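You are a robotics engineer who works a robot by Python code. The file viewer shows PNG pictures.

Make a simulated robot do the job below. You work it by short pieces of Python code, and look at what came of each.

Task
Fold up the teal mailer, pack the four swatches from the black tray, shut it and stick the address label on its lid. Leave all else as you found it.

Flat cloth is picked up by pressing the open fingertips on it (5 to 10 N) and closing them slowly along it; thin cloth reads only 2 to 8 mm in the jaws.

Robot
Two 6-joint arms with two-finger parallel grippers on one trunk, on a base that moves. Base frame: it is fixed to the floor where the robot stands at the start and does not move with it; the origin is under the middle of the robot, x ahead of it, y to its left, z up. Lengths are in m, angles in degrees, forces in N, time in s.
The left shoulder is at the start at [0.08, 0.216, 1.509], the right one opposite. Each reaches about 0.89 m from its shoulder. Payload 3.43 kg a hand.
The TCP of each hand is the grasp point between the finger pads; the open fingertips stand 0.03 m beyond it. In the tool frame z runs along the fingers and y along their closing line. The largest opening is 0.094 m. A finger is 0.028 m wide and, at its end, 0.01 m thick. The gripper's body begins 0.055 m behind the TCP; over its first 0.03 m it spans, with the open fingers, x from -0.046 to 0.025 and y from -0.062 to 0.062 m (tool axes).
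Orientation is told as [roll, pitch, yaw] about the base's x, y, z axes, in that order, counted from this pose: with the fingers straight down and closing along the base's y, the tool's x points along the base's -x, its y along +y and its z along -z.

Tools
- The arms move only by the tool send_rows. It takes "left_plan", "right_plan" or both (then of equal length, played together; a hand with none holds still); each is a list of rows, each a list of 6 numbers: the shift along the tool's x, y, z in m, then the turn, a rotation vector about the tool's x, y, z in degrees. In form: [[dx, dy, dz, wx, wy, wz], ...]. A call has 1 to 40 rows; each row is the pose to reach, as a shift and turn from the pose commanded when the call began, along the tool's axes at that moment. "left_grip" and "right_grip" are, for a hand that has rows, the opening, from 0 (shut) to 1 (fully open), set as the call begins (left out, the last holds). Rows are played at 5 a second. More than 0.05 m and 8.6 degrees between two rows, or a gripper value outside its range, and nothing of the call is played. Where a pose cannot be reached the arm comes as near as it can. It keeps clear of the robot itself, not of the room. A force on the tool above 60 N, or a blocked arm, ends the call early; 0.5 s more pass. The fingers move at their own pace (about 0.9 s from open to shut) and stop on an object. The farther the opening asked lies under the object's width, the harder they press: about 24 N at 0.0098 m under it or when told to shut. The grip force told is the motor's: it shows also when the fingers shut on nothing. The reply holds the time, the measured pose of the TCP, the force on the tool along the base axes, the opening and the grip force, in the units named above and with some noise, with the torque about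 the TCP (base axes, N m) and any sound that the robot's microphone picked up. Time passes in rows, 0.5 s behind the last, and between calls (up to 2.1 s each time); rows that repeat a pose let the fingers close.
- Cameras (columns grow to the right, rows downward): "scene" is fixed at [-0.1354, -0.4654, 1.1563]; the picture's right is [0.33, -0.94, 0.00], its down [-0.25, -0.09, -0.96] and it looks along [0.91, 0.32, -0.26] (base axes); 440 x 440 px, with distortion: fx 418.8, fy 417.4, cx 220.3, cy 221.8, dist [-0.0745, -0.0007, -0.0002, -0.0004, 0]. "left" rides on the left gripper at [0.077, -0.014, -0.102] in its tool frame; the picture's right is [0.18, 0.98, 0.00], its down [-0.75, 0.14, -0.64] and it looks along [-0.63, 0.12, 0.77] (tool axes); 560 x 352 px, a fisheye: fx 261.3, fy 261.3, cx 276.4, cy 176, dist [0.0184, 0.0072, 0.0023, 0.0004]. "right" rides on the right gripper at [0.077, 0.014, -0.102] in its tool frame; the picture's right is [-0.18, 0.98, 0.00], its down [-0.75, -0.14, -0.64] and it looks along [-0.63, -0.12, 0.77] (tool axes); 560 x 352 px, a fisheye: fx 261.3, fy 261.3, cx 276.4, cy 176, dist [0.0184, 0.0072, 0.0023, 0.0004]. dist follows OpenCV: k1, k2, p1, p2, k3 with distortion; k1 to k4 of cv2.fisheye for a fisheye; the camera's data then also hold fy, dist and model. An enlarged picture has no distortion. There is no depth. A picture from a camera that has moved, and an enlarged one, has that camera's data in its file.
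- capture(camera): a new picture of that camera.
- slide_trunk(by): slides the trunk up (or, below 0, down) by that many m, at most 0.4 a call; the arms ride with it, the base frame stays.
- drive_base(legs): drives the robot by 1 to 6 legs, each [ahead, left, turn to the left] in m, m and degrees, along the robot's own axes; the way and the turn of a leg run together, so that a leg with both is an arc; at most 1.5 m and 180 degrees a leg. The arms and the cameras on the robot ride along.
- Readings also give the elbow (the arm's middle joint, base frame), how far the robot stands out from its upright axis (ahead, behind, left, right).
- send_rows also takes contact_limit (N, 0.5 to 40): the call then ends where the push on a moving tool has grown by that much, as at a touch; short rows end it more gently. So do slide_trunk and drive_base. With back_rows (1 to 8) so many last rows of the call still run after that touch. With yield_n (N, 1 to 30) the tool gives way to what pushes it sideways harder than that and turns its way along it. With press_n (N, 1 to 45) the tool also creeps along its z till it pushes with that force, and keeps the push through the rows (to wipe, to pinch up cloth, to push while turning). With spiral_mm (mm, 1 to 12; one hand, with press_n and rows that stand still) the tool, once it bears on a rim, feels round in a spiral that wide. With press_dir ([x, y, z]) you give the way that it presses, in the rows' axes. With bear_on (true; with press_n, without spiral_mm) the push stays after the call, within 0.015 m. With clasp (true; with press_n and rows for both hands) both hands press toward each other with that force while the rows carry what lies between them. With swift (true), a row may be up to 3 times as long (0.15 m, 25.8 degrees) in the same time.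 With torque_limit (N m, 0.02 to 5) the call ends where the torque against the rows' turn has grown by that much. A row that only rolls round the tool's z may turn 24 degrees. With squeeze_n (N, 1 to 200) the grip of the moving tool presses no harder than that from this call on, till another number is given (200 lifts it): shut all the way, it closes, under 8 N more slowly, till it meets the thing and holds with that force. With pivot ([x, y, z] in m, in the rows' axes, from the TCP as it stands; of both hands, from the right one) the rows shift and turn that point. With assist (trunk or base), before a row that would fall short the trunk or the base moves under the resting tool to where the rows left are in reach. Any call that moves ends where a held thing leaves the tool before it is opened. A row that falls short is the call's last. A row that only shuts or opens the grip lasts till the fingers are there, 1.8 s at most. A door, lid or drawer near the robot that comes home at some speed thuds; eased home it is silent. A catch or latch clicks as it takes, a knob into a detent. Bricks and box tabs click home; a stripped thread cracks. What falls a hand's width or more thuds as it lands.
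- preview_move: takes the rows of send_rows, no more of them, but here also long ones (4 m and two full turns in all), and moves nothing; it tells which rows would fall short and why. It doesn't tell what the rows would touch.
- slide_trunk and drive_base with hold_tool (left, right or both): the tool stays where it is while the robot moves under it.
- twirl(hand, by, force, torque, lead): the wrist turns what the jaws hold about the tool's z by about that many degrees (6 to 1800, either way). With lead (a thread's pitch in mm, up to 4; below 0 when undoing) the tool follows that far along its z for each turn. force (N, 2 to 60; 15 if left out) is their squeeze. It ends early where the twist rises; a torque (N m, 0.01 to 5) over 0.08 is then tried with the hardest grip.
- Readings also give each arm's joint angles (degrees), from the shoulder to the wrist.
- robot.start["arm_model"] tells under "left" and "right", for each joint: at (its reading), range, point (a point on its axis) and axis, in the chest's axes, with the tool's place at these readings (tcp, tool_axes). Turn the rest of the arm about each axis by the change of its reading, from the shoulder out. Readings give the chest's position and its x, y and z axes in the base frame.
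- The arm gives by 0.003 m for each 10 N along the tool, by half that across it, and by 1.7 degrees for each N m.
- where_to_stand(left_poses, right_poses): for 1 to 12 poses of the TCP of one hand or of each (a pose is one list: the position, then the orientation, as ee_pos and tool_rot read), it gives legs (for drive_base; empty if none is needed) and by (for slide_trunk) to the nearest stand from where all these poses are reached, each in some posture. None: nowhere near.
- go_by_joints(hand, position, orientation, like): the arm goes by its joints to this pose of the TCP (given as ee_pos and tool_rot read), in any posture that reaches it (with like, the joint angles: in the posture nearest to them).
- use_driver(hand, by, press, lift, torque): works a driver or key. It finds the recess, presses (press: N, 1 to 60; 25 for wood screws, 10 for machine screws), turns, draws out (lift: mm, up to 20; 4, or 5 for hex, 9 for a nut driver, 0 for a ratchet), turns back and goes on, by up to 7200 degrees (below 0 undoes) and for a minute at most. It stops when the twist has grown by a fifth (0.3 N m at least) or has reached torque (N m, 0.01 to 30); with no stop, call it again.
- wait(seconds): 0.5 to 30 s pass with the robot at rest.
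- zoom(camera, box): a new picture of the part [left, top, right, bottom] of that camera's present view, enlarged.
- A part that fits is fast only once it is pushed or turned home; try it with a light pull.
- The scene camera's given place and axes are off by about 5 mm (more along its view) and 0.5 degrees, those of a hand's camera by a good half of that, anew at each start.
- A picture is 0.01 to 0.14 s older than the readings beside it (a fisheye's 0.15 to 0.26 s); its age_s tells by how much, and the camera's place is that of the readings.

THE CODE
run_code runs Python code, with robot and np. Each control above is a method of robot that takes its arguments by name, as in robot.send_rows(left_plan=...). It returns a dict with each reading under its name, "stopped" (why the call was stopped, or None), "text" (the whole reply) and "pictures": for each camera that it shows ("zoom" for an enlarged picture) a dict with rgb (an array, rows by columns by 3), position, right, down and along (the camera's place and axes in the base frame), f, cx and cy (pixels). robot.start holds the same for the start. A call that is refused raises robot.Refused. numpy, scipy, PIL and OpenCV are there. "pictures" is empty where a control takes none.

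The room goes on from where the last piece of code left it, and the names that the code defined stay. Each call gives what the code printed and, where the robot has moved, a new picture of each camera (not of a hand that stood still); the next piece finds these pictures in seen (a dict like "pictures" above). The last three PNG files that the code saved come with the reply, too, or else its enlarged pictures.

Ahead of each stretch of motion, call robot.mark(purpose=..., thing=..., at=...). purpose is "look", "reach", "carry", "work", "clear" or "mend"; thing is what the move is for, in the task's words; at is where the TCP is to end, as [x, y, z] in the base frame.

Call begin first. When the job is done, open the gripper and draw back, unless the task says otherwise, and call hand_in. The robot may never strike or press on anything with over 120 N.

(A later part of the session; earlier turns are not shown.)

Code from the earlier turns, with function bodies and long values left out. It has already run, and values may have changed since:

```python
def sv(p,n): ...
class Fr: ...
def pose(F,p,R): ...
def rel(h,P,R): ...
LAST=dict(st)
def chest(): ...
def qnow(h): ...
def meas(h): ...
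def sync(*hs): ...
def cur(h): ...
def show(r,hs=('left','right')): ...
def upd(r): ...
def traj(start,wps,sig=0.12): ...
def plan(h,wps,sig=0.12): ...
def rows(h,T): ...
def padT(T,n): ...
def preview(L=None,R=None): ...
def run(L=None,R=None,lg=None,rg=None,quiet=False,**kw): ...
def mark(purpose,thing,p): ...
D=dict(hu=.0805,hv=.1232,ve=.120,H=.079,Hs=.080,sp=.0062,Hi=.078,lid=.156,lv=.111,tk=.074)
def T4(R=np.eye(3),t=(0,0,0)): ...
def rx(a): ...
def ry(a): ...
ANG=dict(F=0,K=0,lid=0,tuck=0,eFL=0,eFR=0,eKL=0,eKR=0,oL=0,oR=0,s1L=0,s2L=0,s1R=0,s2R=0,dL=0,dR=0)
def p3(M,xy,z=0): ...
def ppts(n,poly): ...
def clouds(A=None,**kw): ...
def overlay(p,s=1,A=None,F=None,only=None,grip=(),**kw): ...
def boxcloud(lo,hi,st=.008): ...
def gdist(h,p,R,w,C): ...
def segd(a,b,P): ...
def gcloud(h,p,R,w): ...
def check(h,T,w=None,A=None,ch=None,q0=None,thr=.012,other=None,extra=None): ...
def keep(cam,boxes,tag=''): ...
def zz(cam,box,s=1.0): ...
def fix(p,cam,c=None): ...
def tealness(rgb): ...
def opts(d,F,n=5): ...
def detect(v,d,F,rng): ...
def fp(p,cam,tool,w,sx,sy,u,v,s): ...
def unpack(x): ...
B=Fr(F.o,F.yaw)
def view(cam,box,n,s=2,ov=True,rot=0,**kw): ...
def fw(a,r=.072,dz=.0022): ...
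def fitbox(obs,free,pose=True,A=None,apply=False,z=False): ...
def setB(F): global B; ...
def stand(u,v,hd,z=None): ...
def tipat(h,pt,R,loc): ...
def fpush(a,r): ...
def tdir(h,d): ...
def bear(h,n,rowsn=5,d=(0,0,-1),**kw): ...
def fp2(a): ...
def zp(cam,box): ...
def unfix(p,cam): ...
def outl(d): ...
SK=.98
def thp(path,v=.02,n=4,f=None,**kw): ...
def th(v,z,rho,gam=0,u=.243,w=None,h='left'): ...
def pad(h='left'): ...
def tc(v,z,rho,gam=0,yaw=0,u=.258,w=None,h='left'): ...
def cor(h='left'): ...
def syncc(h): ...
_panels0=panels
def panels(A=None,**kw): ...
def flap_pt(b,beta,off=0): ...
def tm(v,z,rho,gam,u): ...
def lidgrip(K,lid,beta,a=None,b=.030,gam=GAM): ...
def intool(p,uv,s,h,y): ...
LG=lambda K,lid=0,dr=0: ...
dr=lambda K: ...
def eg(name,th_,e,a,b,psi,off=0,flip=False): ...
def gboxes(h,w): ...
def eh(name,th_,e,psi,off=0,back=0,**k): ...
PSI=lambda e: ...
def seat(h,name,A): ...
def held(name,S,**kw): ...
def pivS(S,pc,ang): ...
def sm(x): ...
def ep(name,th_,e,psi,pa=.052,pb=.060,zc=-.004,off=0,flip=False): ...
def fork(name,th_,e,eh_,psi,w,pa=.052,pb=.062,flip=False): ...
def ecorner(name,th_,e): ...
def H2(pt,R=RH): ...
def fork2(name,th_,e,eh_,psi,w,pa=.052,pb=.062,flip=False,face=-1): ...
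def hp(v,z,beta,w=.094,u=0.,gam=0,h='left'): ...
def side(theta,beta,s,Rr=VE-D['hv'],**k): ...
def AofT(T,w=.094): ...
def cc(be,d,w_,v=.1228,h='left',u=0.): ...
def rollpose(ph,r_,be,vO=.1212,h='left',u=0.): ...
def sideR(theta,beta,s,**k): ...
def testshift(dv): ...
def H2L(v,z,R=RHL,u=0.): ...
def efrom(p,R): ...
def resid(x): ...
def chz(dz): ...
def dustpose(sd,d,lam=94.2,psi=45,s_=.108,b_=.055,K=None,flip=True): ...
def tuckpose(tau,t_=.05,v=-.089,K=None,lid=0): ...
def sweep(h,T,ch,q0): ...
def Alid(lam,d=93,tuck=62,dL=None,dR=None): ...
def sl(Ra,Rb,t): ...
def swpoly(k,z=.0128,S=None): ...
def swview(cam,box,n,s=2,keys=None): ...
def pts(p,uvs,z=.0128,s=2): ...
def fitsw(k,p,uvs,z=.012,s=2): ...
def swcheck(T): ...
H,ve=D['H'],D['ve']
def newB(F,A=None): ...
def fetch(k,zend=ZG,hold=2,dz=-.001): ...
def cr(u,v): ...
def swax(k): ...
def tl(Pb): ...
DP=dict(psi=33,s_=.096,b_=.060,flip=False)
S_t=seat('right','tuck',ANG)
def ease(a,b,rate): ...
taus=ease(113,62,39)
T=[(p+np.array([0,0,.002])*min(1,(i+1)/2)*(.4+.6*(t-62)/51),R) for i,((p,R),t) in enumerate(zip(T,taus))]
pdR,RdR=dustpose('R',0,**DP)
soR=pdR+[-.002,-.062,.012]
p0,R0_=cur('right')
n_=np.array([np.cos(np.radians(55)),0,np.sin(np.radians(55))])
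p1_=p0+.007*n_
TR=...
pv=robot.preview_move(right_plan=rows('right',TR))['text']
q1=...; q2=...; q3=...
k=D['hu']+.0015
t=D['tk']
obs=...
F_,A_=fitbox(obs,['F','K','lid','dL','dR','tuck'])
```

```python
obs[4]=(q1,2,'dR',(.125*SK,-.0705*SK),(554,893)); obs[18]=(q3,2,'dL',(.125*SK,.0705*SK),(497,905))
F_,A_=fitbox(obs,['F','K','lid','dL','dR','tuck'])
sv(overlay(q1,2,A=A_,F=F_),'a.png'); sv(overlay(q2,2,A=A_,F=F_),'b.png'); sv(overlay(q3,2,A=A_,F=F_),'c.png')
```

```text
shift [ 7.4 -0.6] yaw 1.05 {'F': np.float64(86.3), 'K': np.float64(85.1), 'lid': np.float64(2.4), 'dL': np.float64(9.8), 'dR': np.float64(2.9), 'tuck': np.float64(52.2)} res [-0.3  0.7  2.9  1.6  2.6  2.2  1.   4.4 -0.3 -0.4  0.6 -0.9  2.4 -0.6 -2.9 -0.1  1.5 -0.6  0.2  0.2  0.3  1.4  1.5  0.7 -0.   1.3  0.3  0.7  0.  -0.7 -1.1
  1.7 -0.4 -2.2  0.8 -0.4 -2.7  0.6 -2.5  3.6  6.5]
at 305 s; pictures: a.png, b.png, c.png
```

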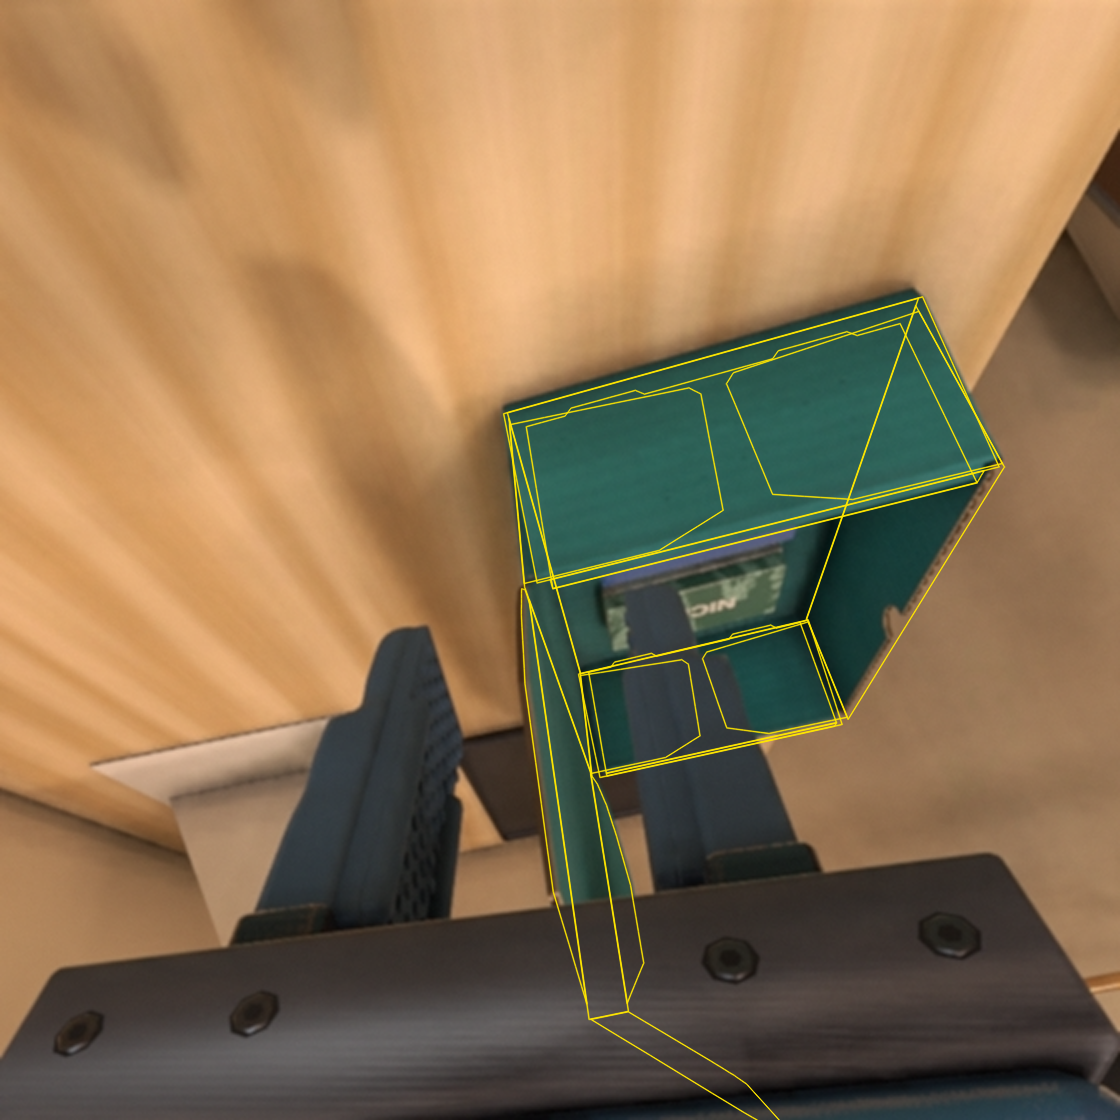

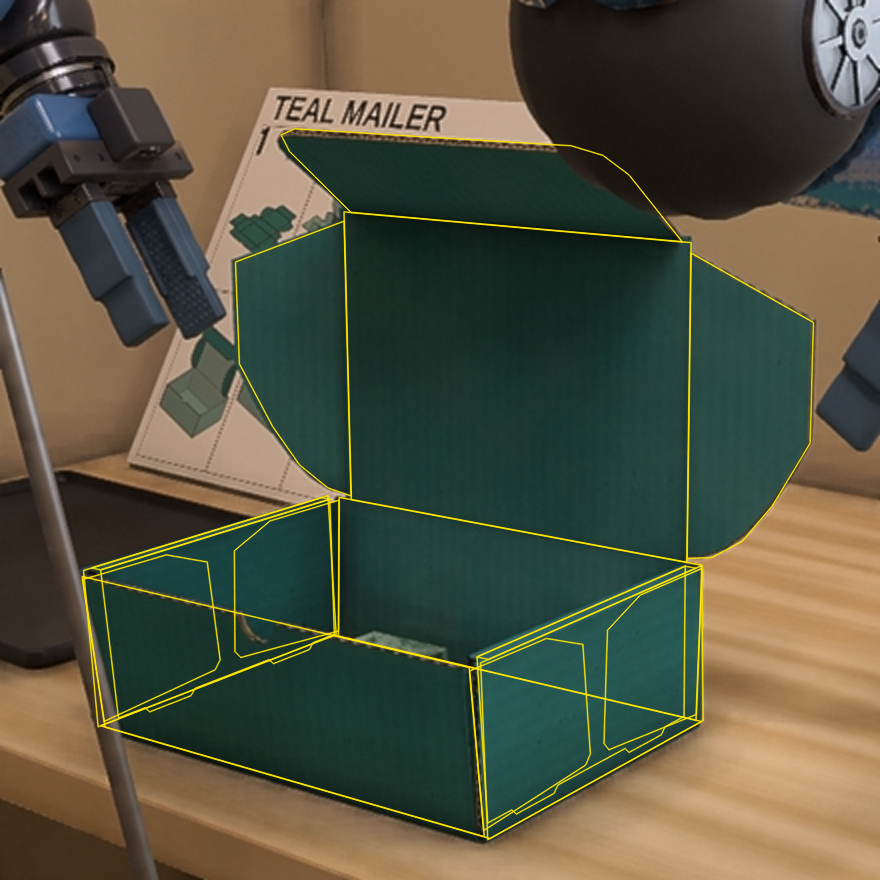

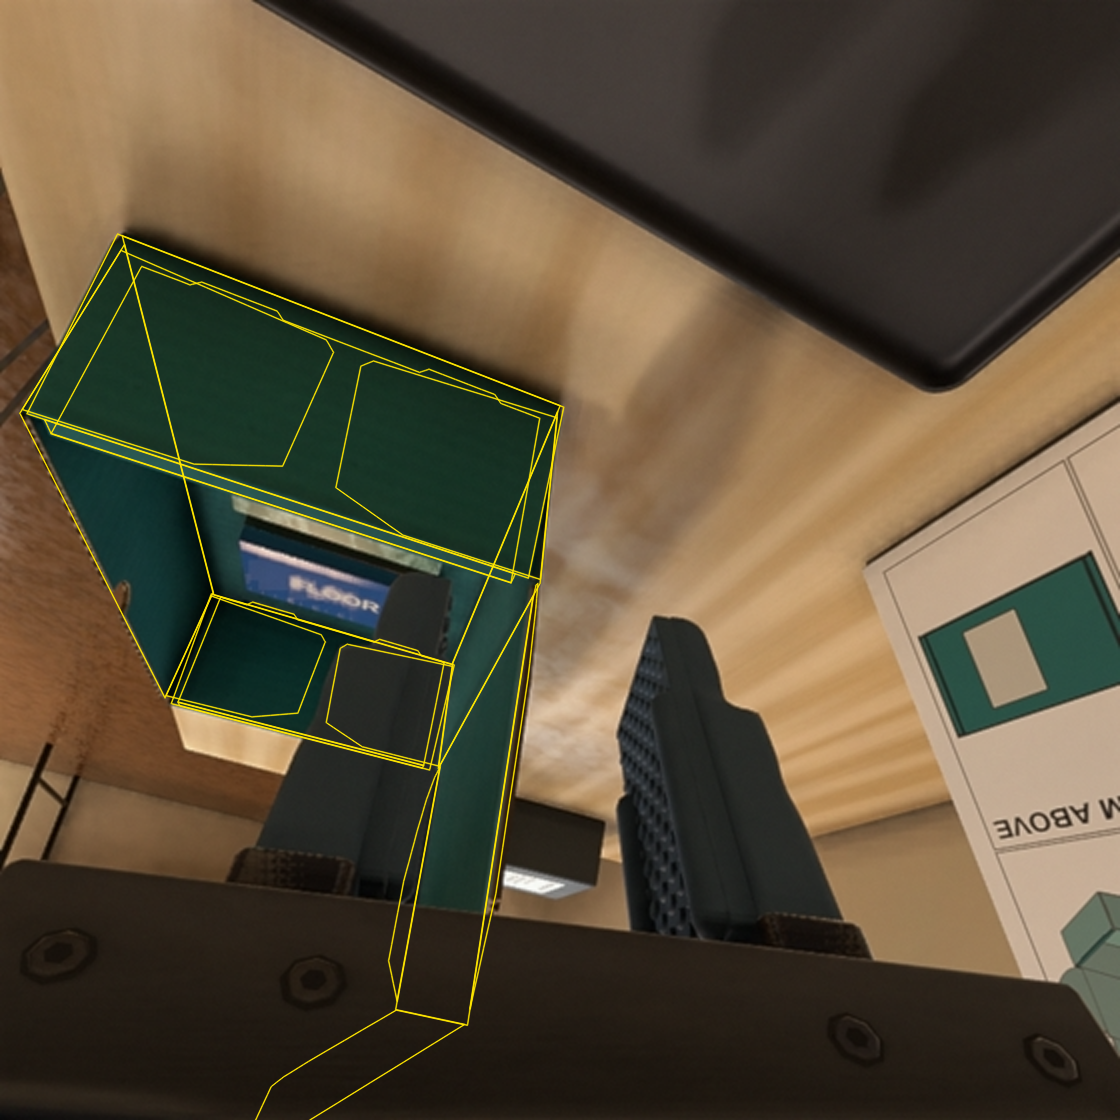

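```python
A_['K']=85.5; A_['lid']=2.0; A_['dR']=2.; newB(F_,A_)
if '_panels1' not in globals(): _panels1=_panels0
HO=.0015
def _panels0(A):
    out=_panels1(A); d=D; dn=T4(t=(0,0,-HO))
    Ld=out['K'][0]@T4(ry(-A['lid']),(d['H'],0,HO))@dn; out['lid']=(Ld,out['lid'][1])
    out['tuck']=(Ld@T4(ry(-A['tuck']),(d['lid'],0,HO))@dn,out['tuck'][1])
    for sd,g in (('L',1),('R',-1)): out['d'+sd]=(Ld@T4(rx(g*A['d'+sd]),(0,g*d['lv'],HO))@dn,out['d'+sd][1])
    return out
lam0=180-ANG['K']-ANG['lid']
pdL,RdL=dustpose('L',ANG['dL'],lam0,**DP); pdR,RdR=dustpose('R',ANG['dR'],lam0,**DP); print(pdL,pdR,cur('left')[0],cur('right')[0])
TL=plan('left',[(pdL+[-.005,.03,.005],RdL,.08),(pdL,RdL,.06)]); TR=plan('right',[(pdR+[-.001,-.03,.005],RdR,.08),(pdR,RdR,.06)])
qL=check('left',TL,w=.036,thr=.02); qR=check('right',TR,w=.037,thr=.02)
S=[(f,lam0) for f in ease(0,1,39/92)]+[(1,l) for l in ease(lam0,61,25)]
for sd,h,q0 in (('L','left',qL),('R','right',qR)):
    d0=ANG['d'+sd]; T=[dustpose(sd,d0+(92-d0)*f,l,**DP) for f,l in S]
    check(h,T,w=.0067,A=lambda i:Alid(S[i][1],d0+(92-d0)*S[i][0],54),q0=q0,thr=.025)
```

```text
[0.07887163 0.1680954  0.17467051] [ 0.08698005 -0.16872796  0.17431649] [0.06909968 0.22931466 0.18671554] [ 0.077892   -0.23162859  0.18603696]
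left 7 rows; ik err 0.0001 qmin [  28.   11.   83.   30. -113. -104.] qmax [  35.   16.   87.   32. -107.  -97.] maxstep 2.0
   near: dL/tip+1 18@2, dL/fin+1 18@3, dL/tip-1 18@6, dL/fin-1 18@6
right 7 rows; ik err 0.0000 qmin [ -10.   12.   85.   33. -101.  -82.] qmax [ -2.  13.  88.  34. -93. -77.] maxstep 2.0
   near: dR/tip-1 17@2, dR/fin-1 18@3, dR/fin+1 18@6, dR/tip+1 18@6
left 21 rows; ik err 0.0001 qmin [   4.  -33.   88.   -0. -106.  -95.] qmax [ 29.  10. 119.  33. -10.   0.] maxstep 12.0
   near: dL/fin-1 3@8, dL/tip+1 3@7, dL/fin+1 3@7, dL/tip-1 3@8, tuck/boss 10@17
right 21 rows; ik err 0.0000 qmin [-61. -11.  86. -64. -92. -75.] qmax [-10.  11. 108.  33. -58.  86.] maxstep 12.0
   near: dR/fin+1 3@6, dR/tip+1 3@6, dR/tip-1 3@3, dR/fin-1 3@3, tuck/boss 10@17
at 305 s; pictures: none, as the robot has not moved
```

```python
mark('reach','dust flaps of the mailer',pdR); r=run(L=TL,R=TR)
q1=view('right',[170,20,390,220],'a.png',only=('dR','oR','lid')); q3=view('left',[170,20,390,220],'c.png',only=('dL','oL','lid')); q2=view('scene',[60,120,260,320],'b.png')
```

```text
t 306.2 stopped: None
  left p [0.0796 0.1677 0.1757] err [ 0.8 -0.4  1.1] [ 0.2  0.1 -0.3] F [-0.25 -0.26 -0.8 ] M [-0.008 -0.012  0.01 ] w 0.0364 0.0
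  right p [ 0.0868 -0.1677  0.174 ] err [-0.2  1.  -0.3] [-0.2  0.3  0.1] F [-0.27  0.76 -0.1 ] M [0.01  0.002 0.   ] w 0.0372 0.1
  >> left joints allow a turn about the tool's z of: [70.0, -270.0]
  >> right joints allow a turn about the tool's z of: [250.0, -90.0]
at 306 s; pictures: scene, right, left, a.png, c.png, b.png
```

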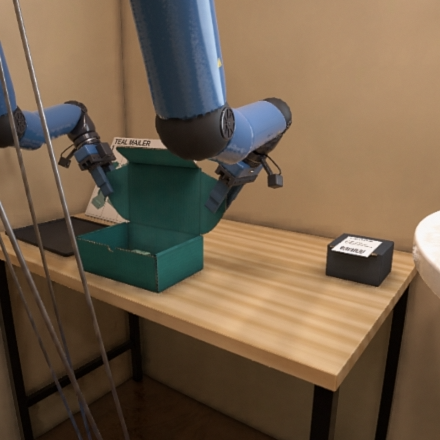

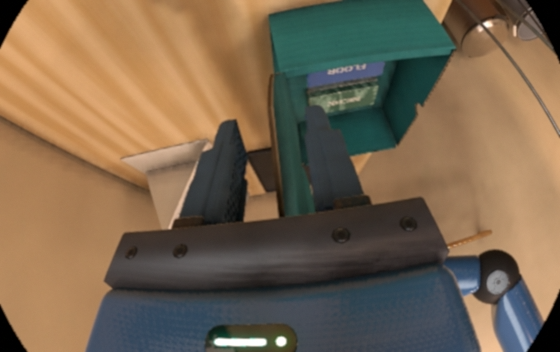

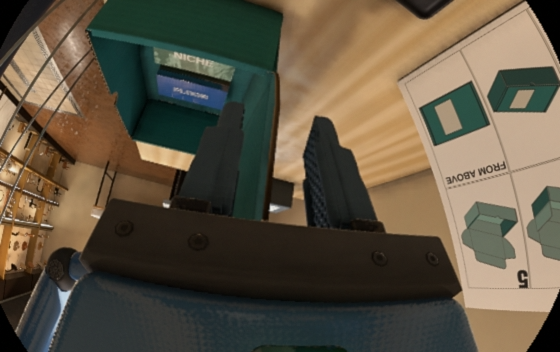

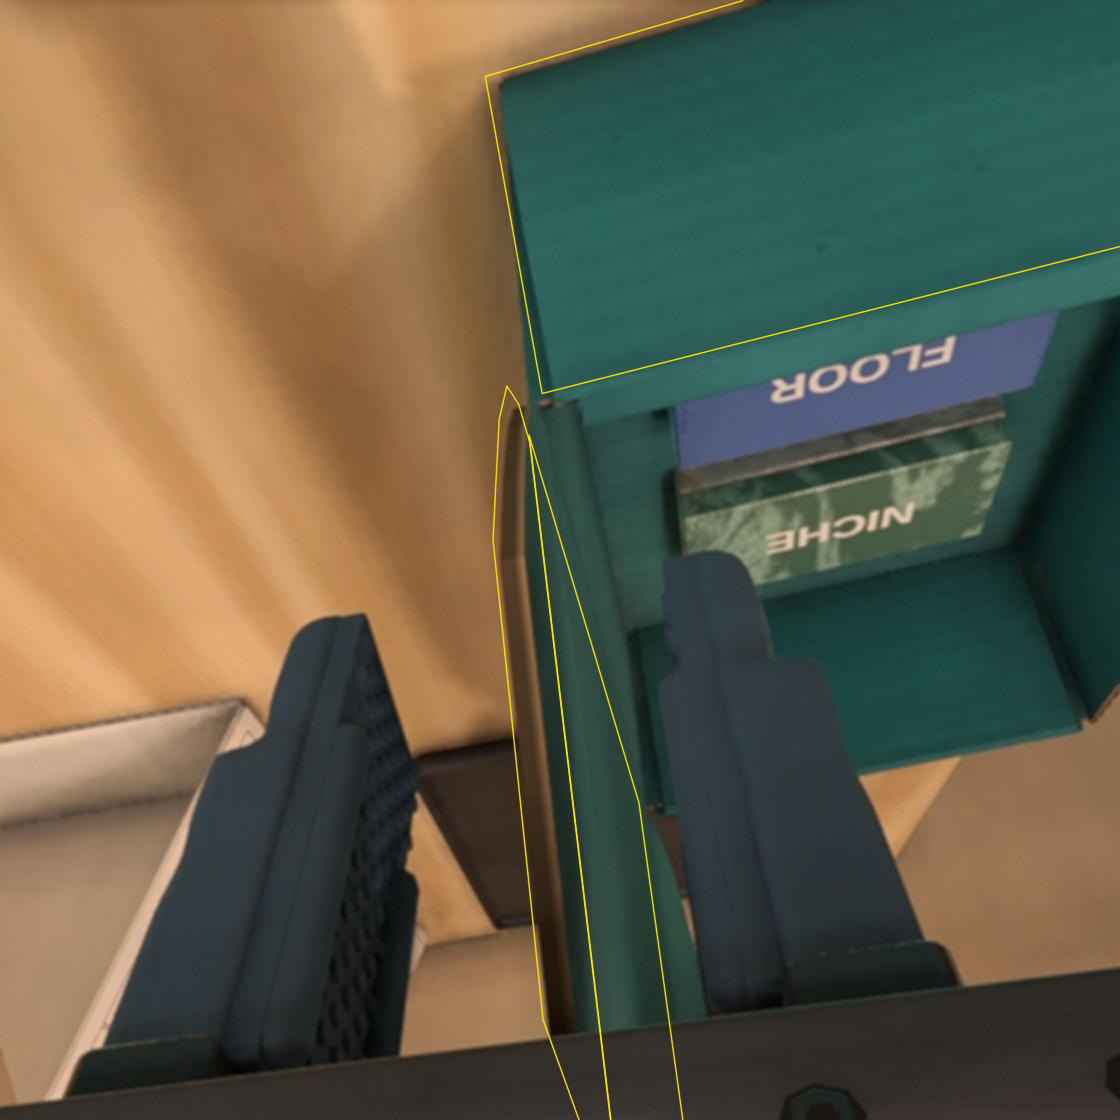

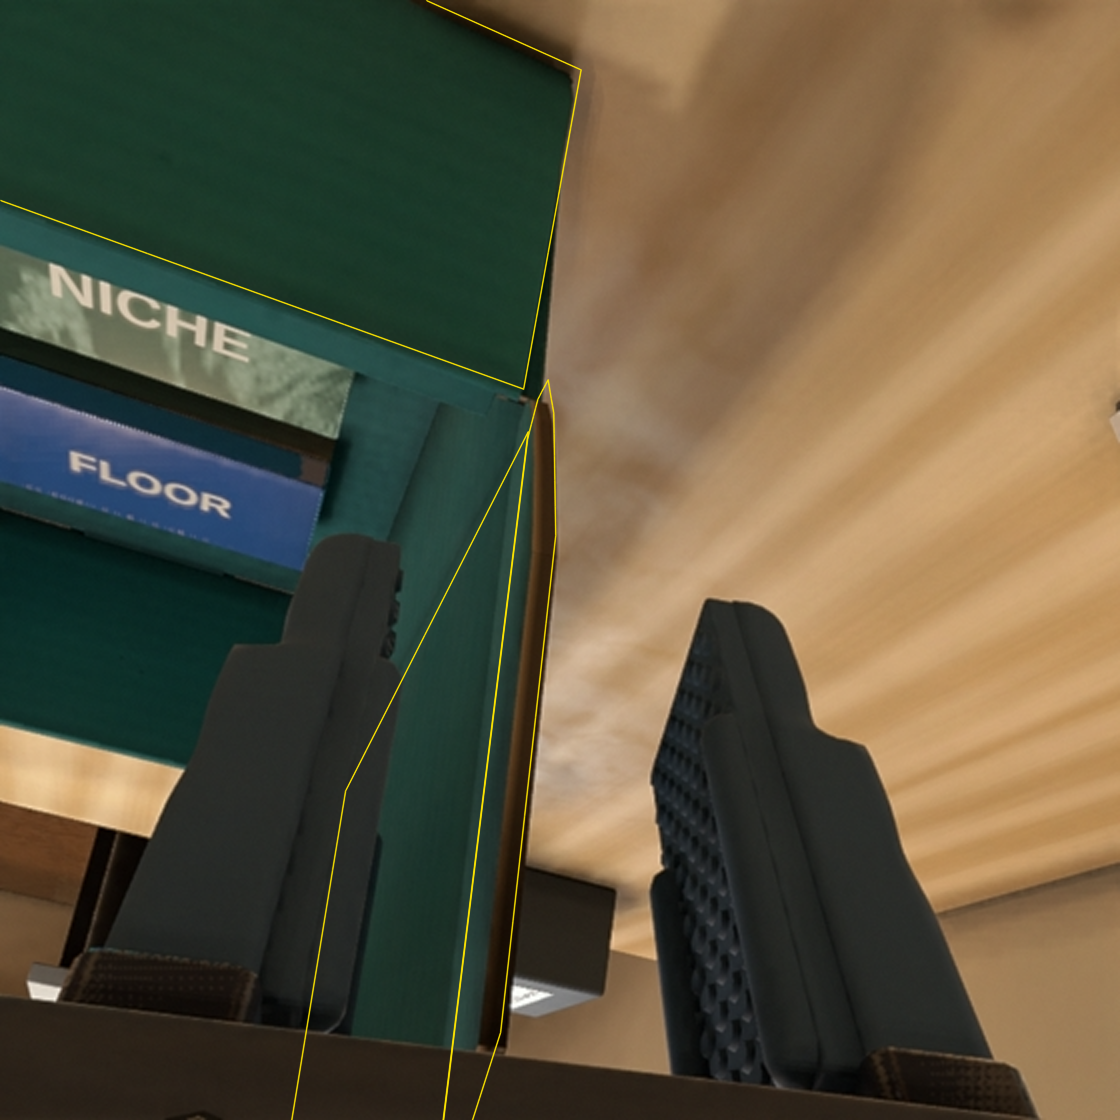

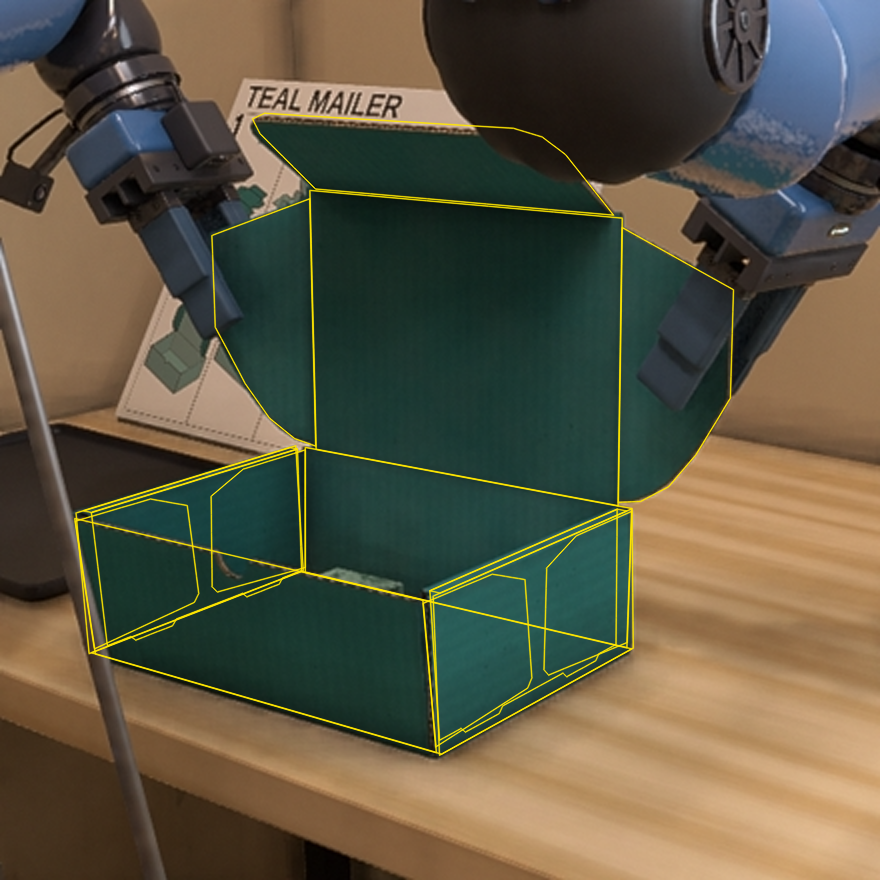

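```python
mark('work','dust flaps of the mailer',dustpose('R',92,lam0,**DP)[0])
r=run(L=[cur('left')],R=[cur('right')],lg=0,rg=0)
SL=seat('left','dL',ANG); SR=seat('right','dR',ANG); d0L,d0R=ANG['dL'],ANG['dR']
if min(LAST['left_gripper_width'],LAST['right_gripper_width'])>.003:
    fs=ease(0,1,39/92)
    TL=[held('dL',SL,dL=d0L+(92-d0L)*f) for f in fs]; TR=[held('dR',SR,dR=d0R+(92-d0R)*f) for f in fs]
    r=run(L=TL,R=TR); ANG.update(dL=92,dR=92)
    q1=view('right',[130,0,430,240],'a.png'); q3=view('left',[130,0,430,240],'c.png'); q2=view('scene',[60,120,260,320],'b.png')
```

```text
t 307.2 stopped: None
  left p [0.0794 0.1677 0.1739] err [ 0.6 -0.4 -0.7] [-0.1  0.1 -0.2] F [-0.89 -0.61 -0.2 ] M [-0.087  0.114 -0.04 ] w 0.0064 23.8
  right p [ 0.0847 -0.1684  0.1733] err [-2.3  0.3 -1. ] [-0.1  0.3  0.2] F [-0.63  0.07  0.5 ] M [0.   0.   0.12] w 0.0065 24.6
  >> left joints allow a turn about the tool's z of: [70.0, -270.0]
  >> right joints allow a turn about the tool's z of: [250.0, -90.0]
t 310.3 stopped: None
  left p [0.0275 0.1097 0.1767] err [-0.1  1.6 -0.2] [-0.3  0.1 -0.6] F [ 0.08  0.12 -2.8 ] M [-0.017 -0.014 -0.05 ] w 0.0064 24.1
  right p [ 0.0263 -0.1092  0.1773] err [-1.3 -1.1  0.4] [-0.1  0.1 -0.1] F [ 0.72 -0.46  3.1 ] M [0.052 0.042 0.07 ] w 0.0065 24.0
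  >> left joints allow a turn about the tool's z of: [170.0, -170.0]
  >> right joints allow a turn about the tool's z of: [130.0, -210.0]
at 310 s; pictures: scene, right, left, a.png, c.png, b.png
```

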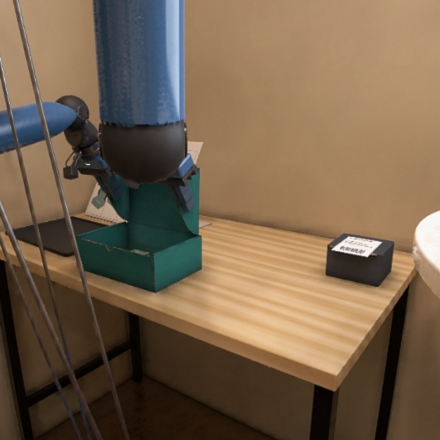

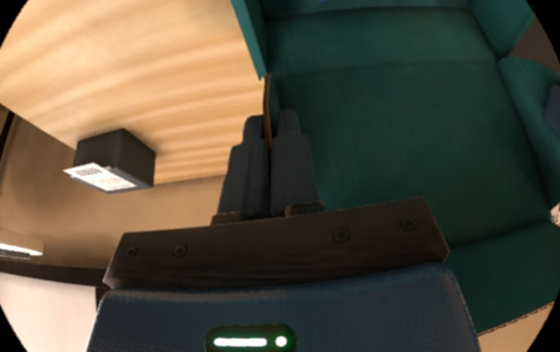

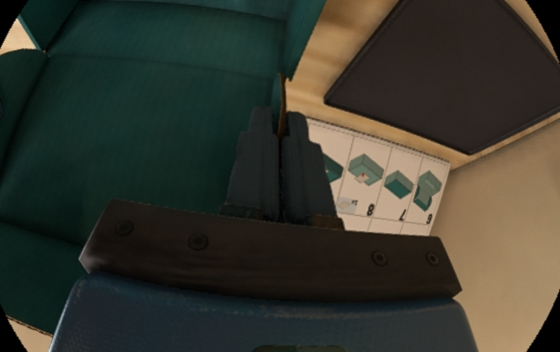

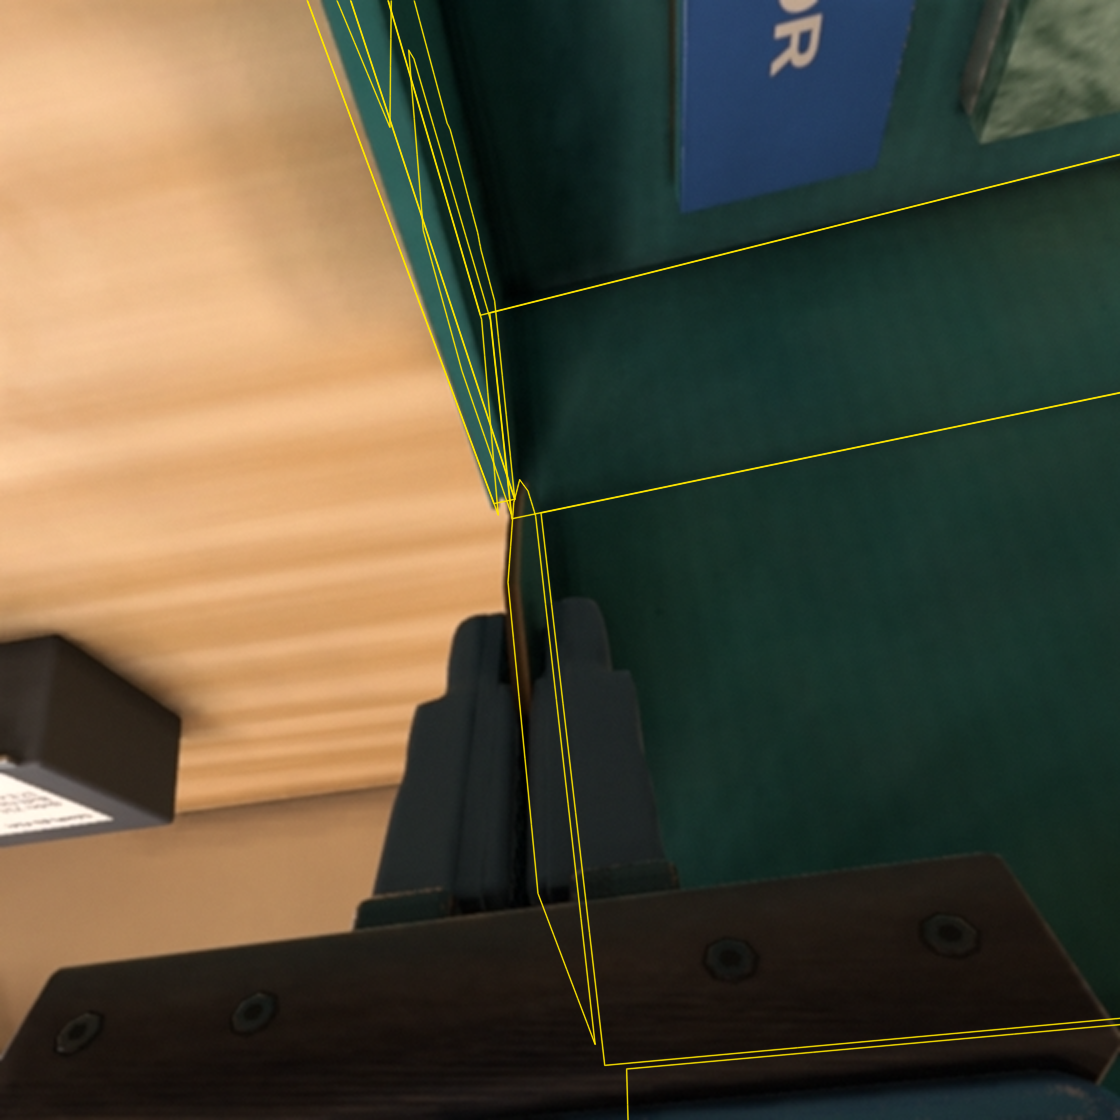

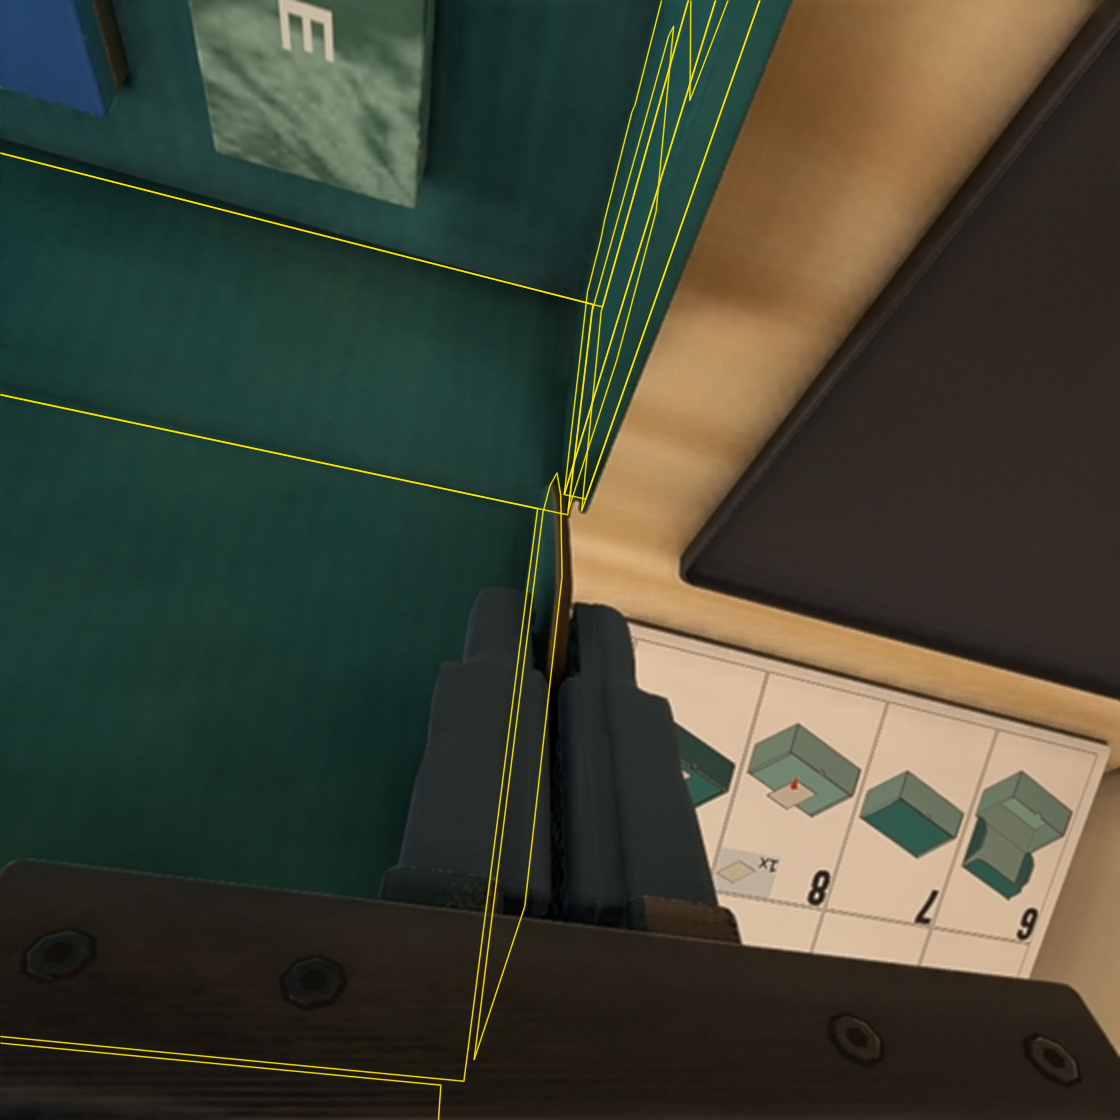

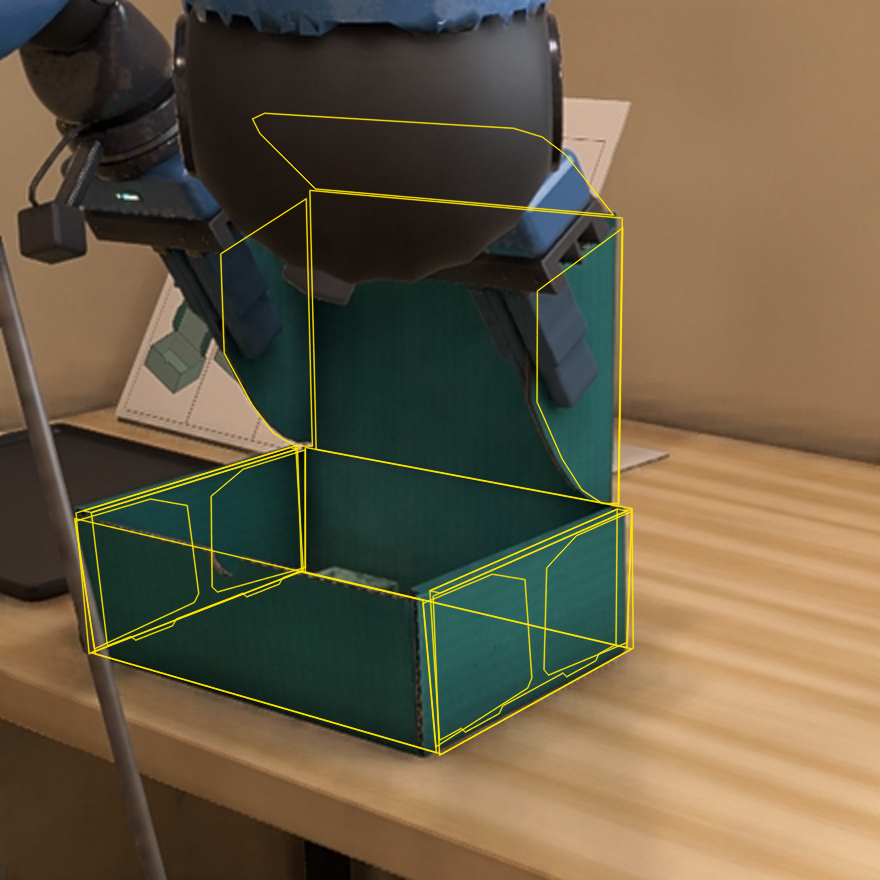

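```python
obs=[(q2,2,'F',(0,-ve),(424,752)),(q2,2,'F',(-H,-ve),(417,599)),(q2,2,'oR',(k,0,-.0015),(627,649)),(q2,2,'oR',(k,D['Hs'],-.0015),(626,510)),
(q1,2,'oR',((-.05,D['Hs']+.0015,-.0015),(.05,D['Hs']+.0015,-.0015)),(322,0)),(q1,2,'oR',(k,D['Hs']+.0015,-.0015),(493,511)),
(q3,2,'oL',((-.05,D['Hs']+.0015,-.0015),(.05,D['Hs']+.0015,-.0015)),(793,0)),(q3,2,'oL',(k,D['Hs']+.0015,-.0015),(586,513))]
F_,A_=fitbox(obs,[]); 
newB(Fr(B.w([-.003,0.0005,0]),B.yaw))
SL=seat('left','dL',ANG); SR=seat('right','dR',ANG)
lams=ease(lam0,61,22); print(np.round(lams))
TL=[held('dL',SL,lid=180-l-ANG['K']) for l in lams]; TR=[held('dR',SR,lid=180-l-ANG['K']) for l in lams]
pv=robot.preview_move(left_plan=rows('left',TL),right_plan=rows('right',TR))['text']; print(pv)
```

```text
shift [37.4  9.8] yaw 4.19 {} res [ 31.3 -16.2  28.9 -13.2  16.9 -17.6  18.6 135.2  37.1  18.6 -87.4   2.4   8.5  20.1]
[91. 87. 83. 79. 75. 70. 66. 62. 61.]
every row is in reach
at 310 s; pictures: scene
```

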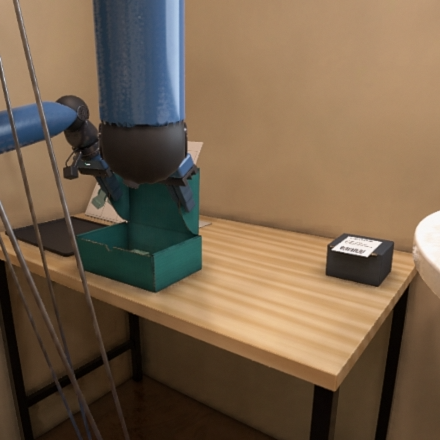

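```python
hs=D['Hs']+.0015
obs=[(q2,2,'F',(0,-ve),(424,752)),(q2,2,'F',(-H,-ve),(417,599)),(q2,2,'oR',(k,0,-.0015),(627,649)),(q2,2,'oR',(k,-hs,-.0015),(626,510)),
(q1,2,'oR',((-.05,-hs,-.0015),(.05,-hs,-.0015)),(322,0)),(q1,2,'oR',(k,-hs,-.0015),(493,511)),
(q3,2,'oL',((-.05,hs,-.0015),(.05,hs,-.0015)),(793,0)),(q3,2,'oL',(k,hs,-.0015),(586,513))]
F_,A_=fitbox(obs,[])
if np.linalg.norm(B.l(F_.o))<.005:
    mark('work','lid of the mailer',TR[-1][0]); r=run(L=TL,R=TR); ANG['lid']=180-61-ANG['K']
    q1=view('right',[130,0,430,240],'a.png',only=('dR','lid','oR')); q3=view('left',[130,0,430,240],'c.png',only=('dL','lid','oL')); q2=view('scene',[60,120,260,320],'b.png')
```

```text
shift [0.8 1.8] yaw -0.68 {} res [ 0.7  0.6 -2.4  0.7  1.2  0.4  0.9 -1.5 -1.2  0.4 -0.1 -0.1  1.5  0.6]
t 312.8 stopped: None
  left p [-0.0136  0.1084  0.1356] err [-0.5  0.8  0.8] [ 0.  -0.  -0.3] F [-1.46  0.6  -1.3 ] M [-0.12   0.127 -0.15 ] w 0.0064 24.1
  right p [-0.0136 -0.1086  0.1372] err [-0.5  0.   2.4] [-0.4  0.4  0.2] F [ 0.37 -0.74  2.7 ] M [-0.148  0.07  -0.02 ] w 0.0065 23.9
  >> left joints allow a turn about the tool's z of: [160.0, -190.0]
  >> right joints allow a turn about the tool's z of: [80.0, -250.0]
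at 313 s; pictures: scene, right, left, a.png, c.png, b.png
```

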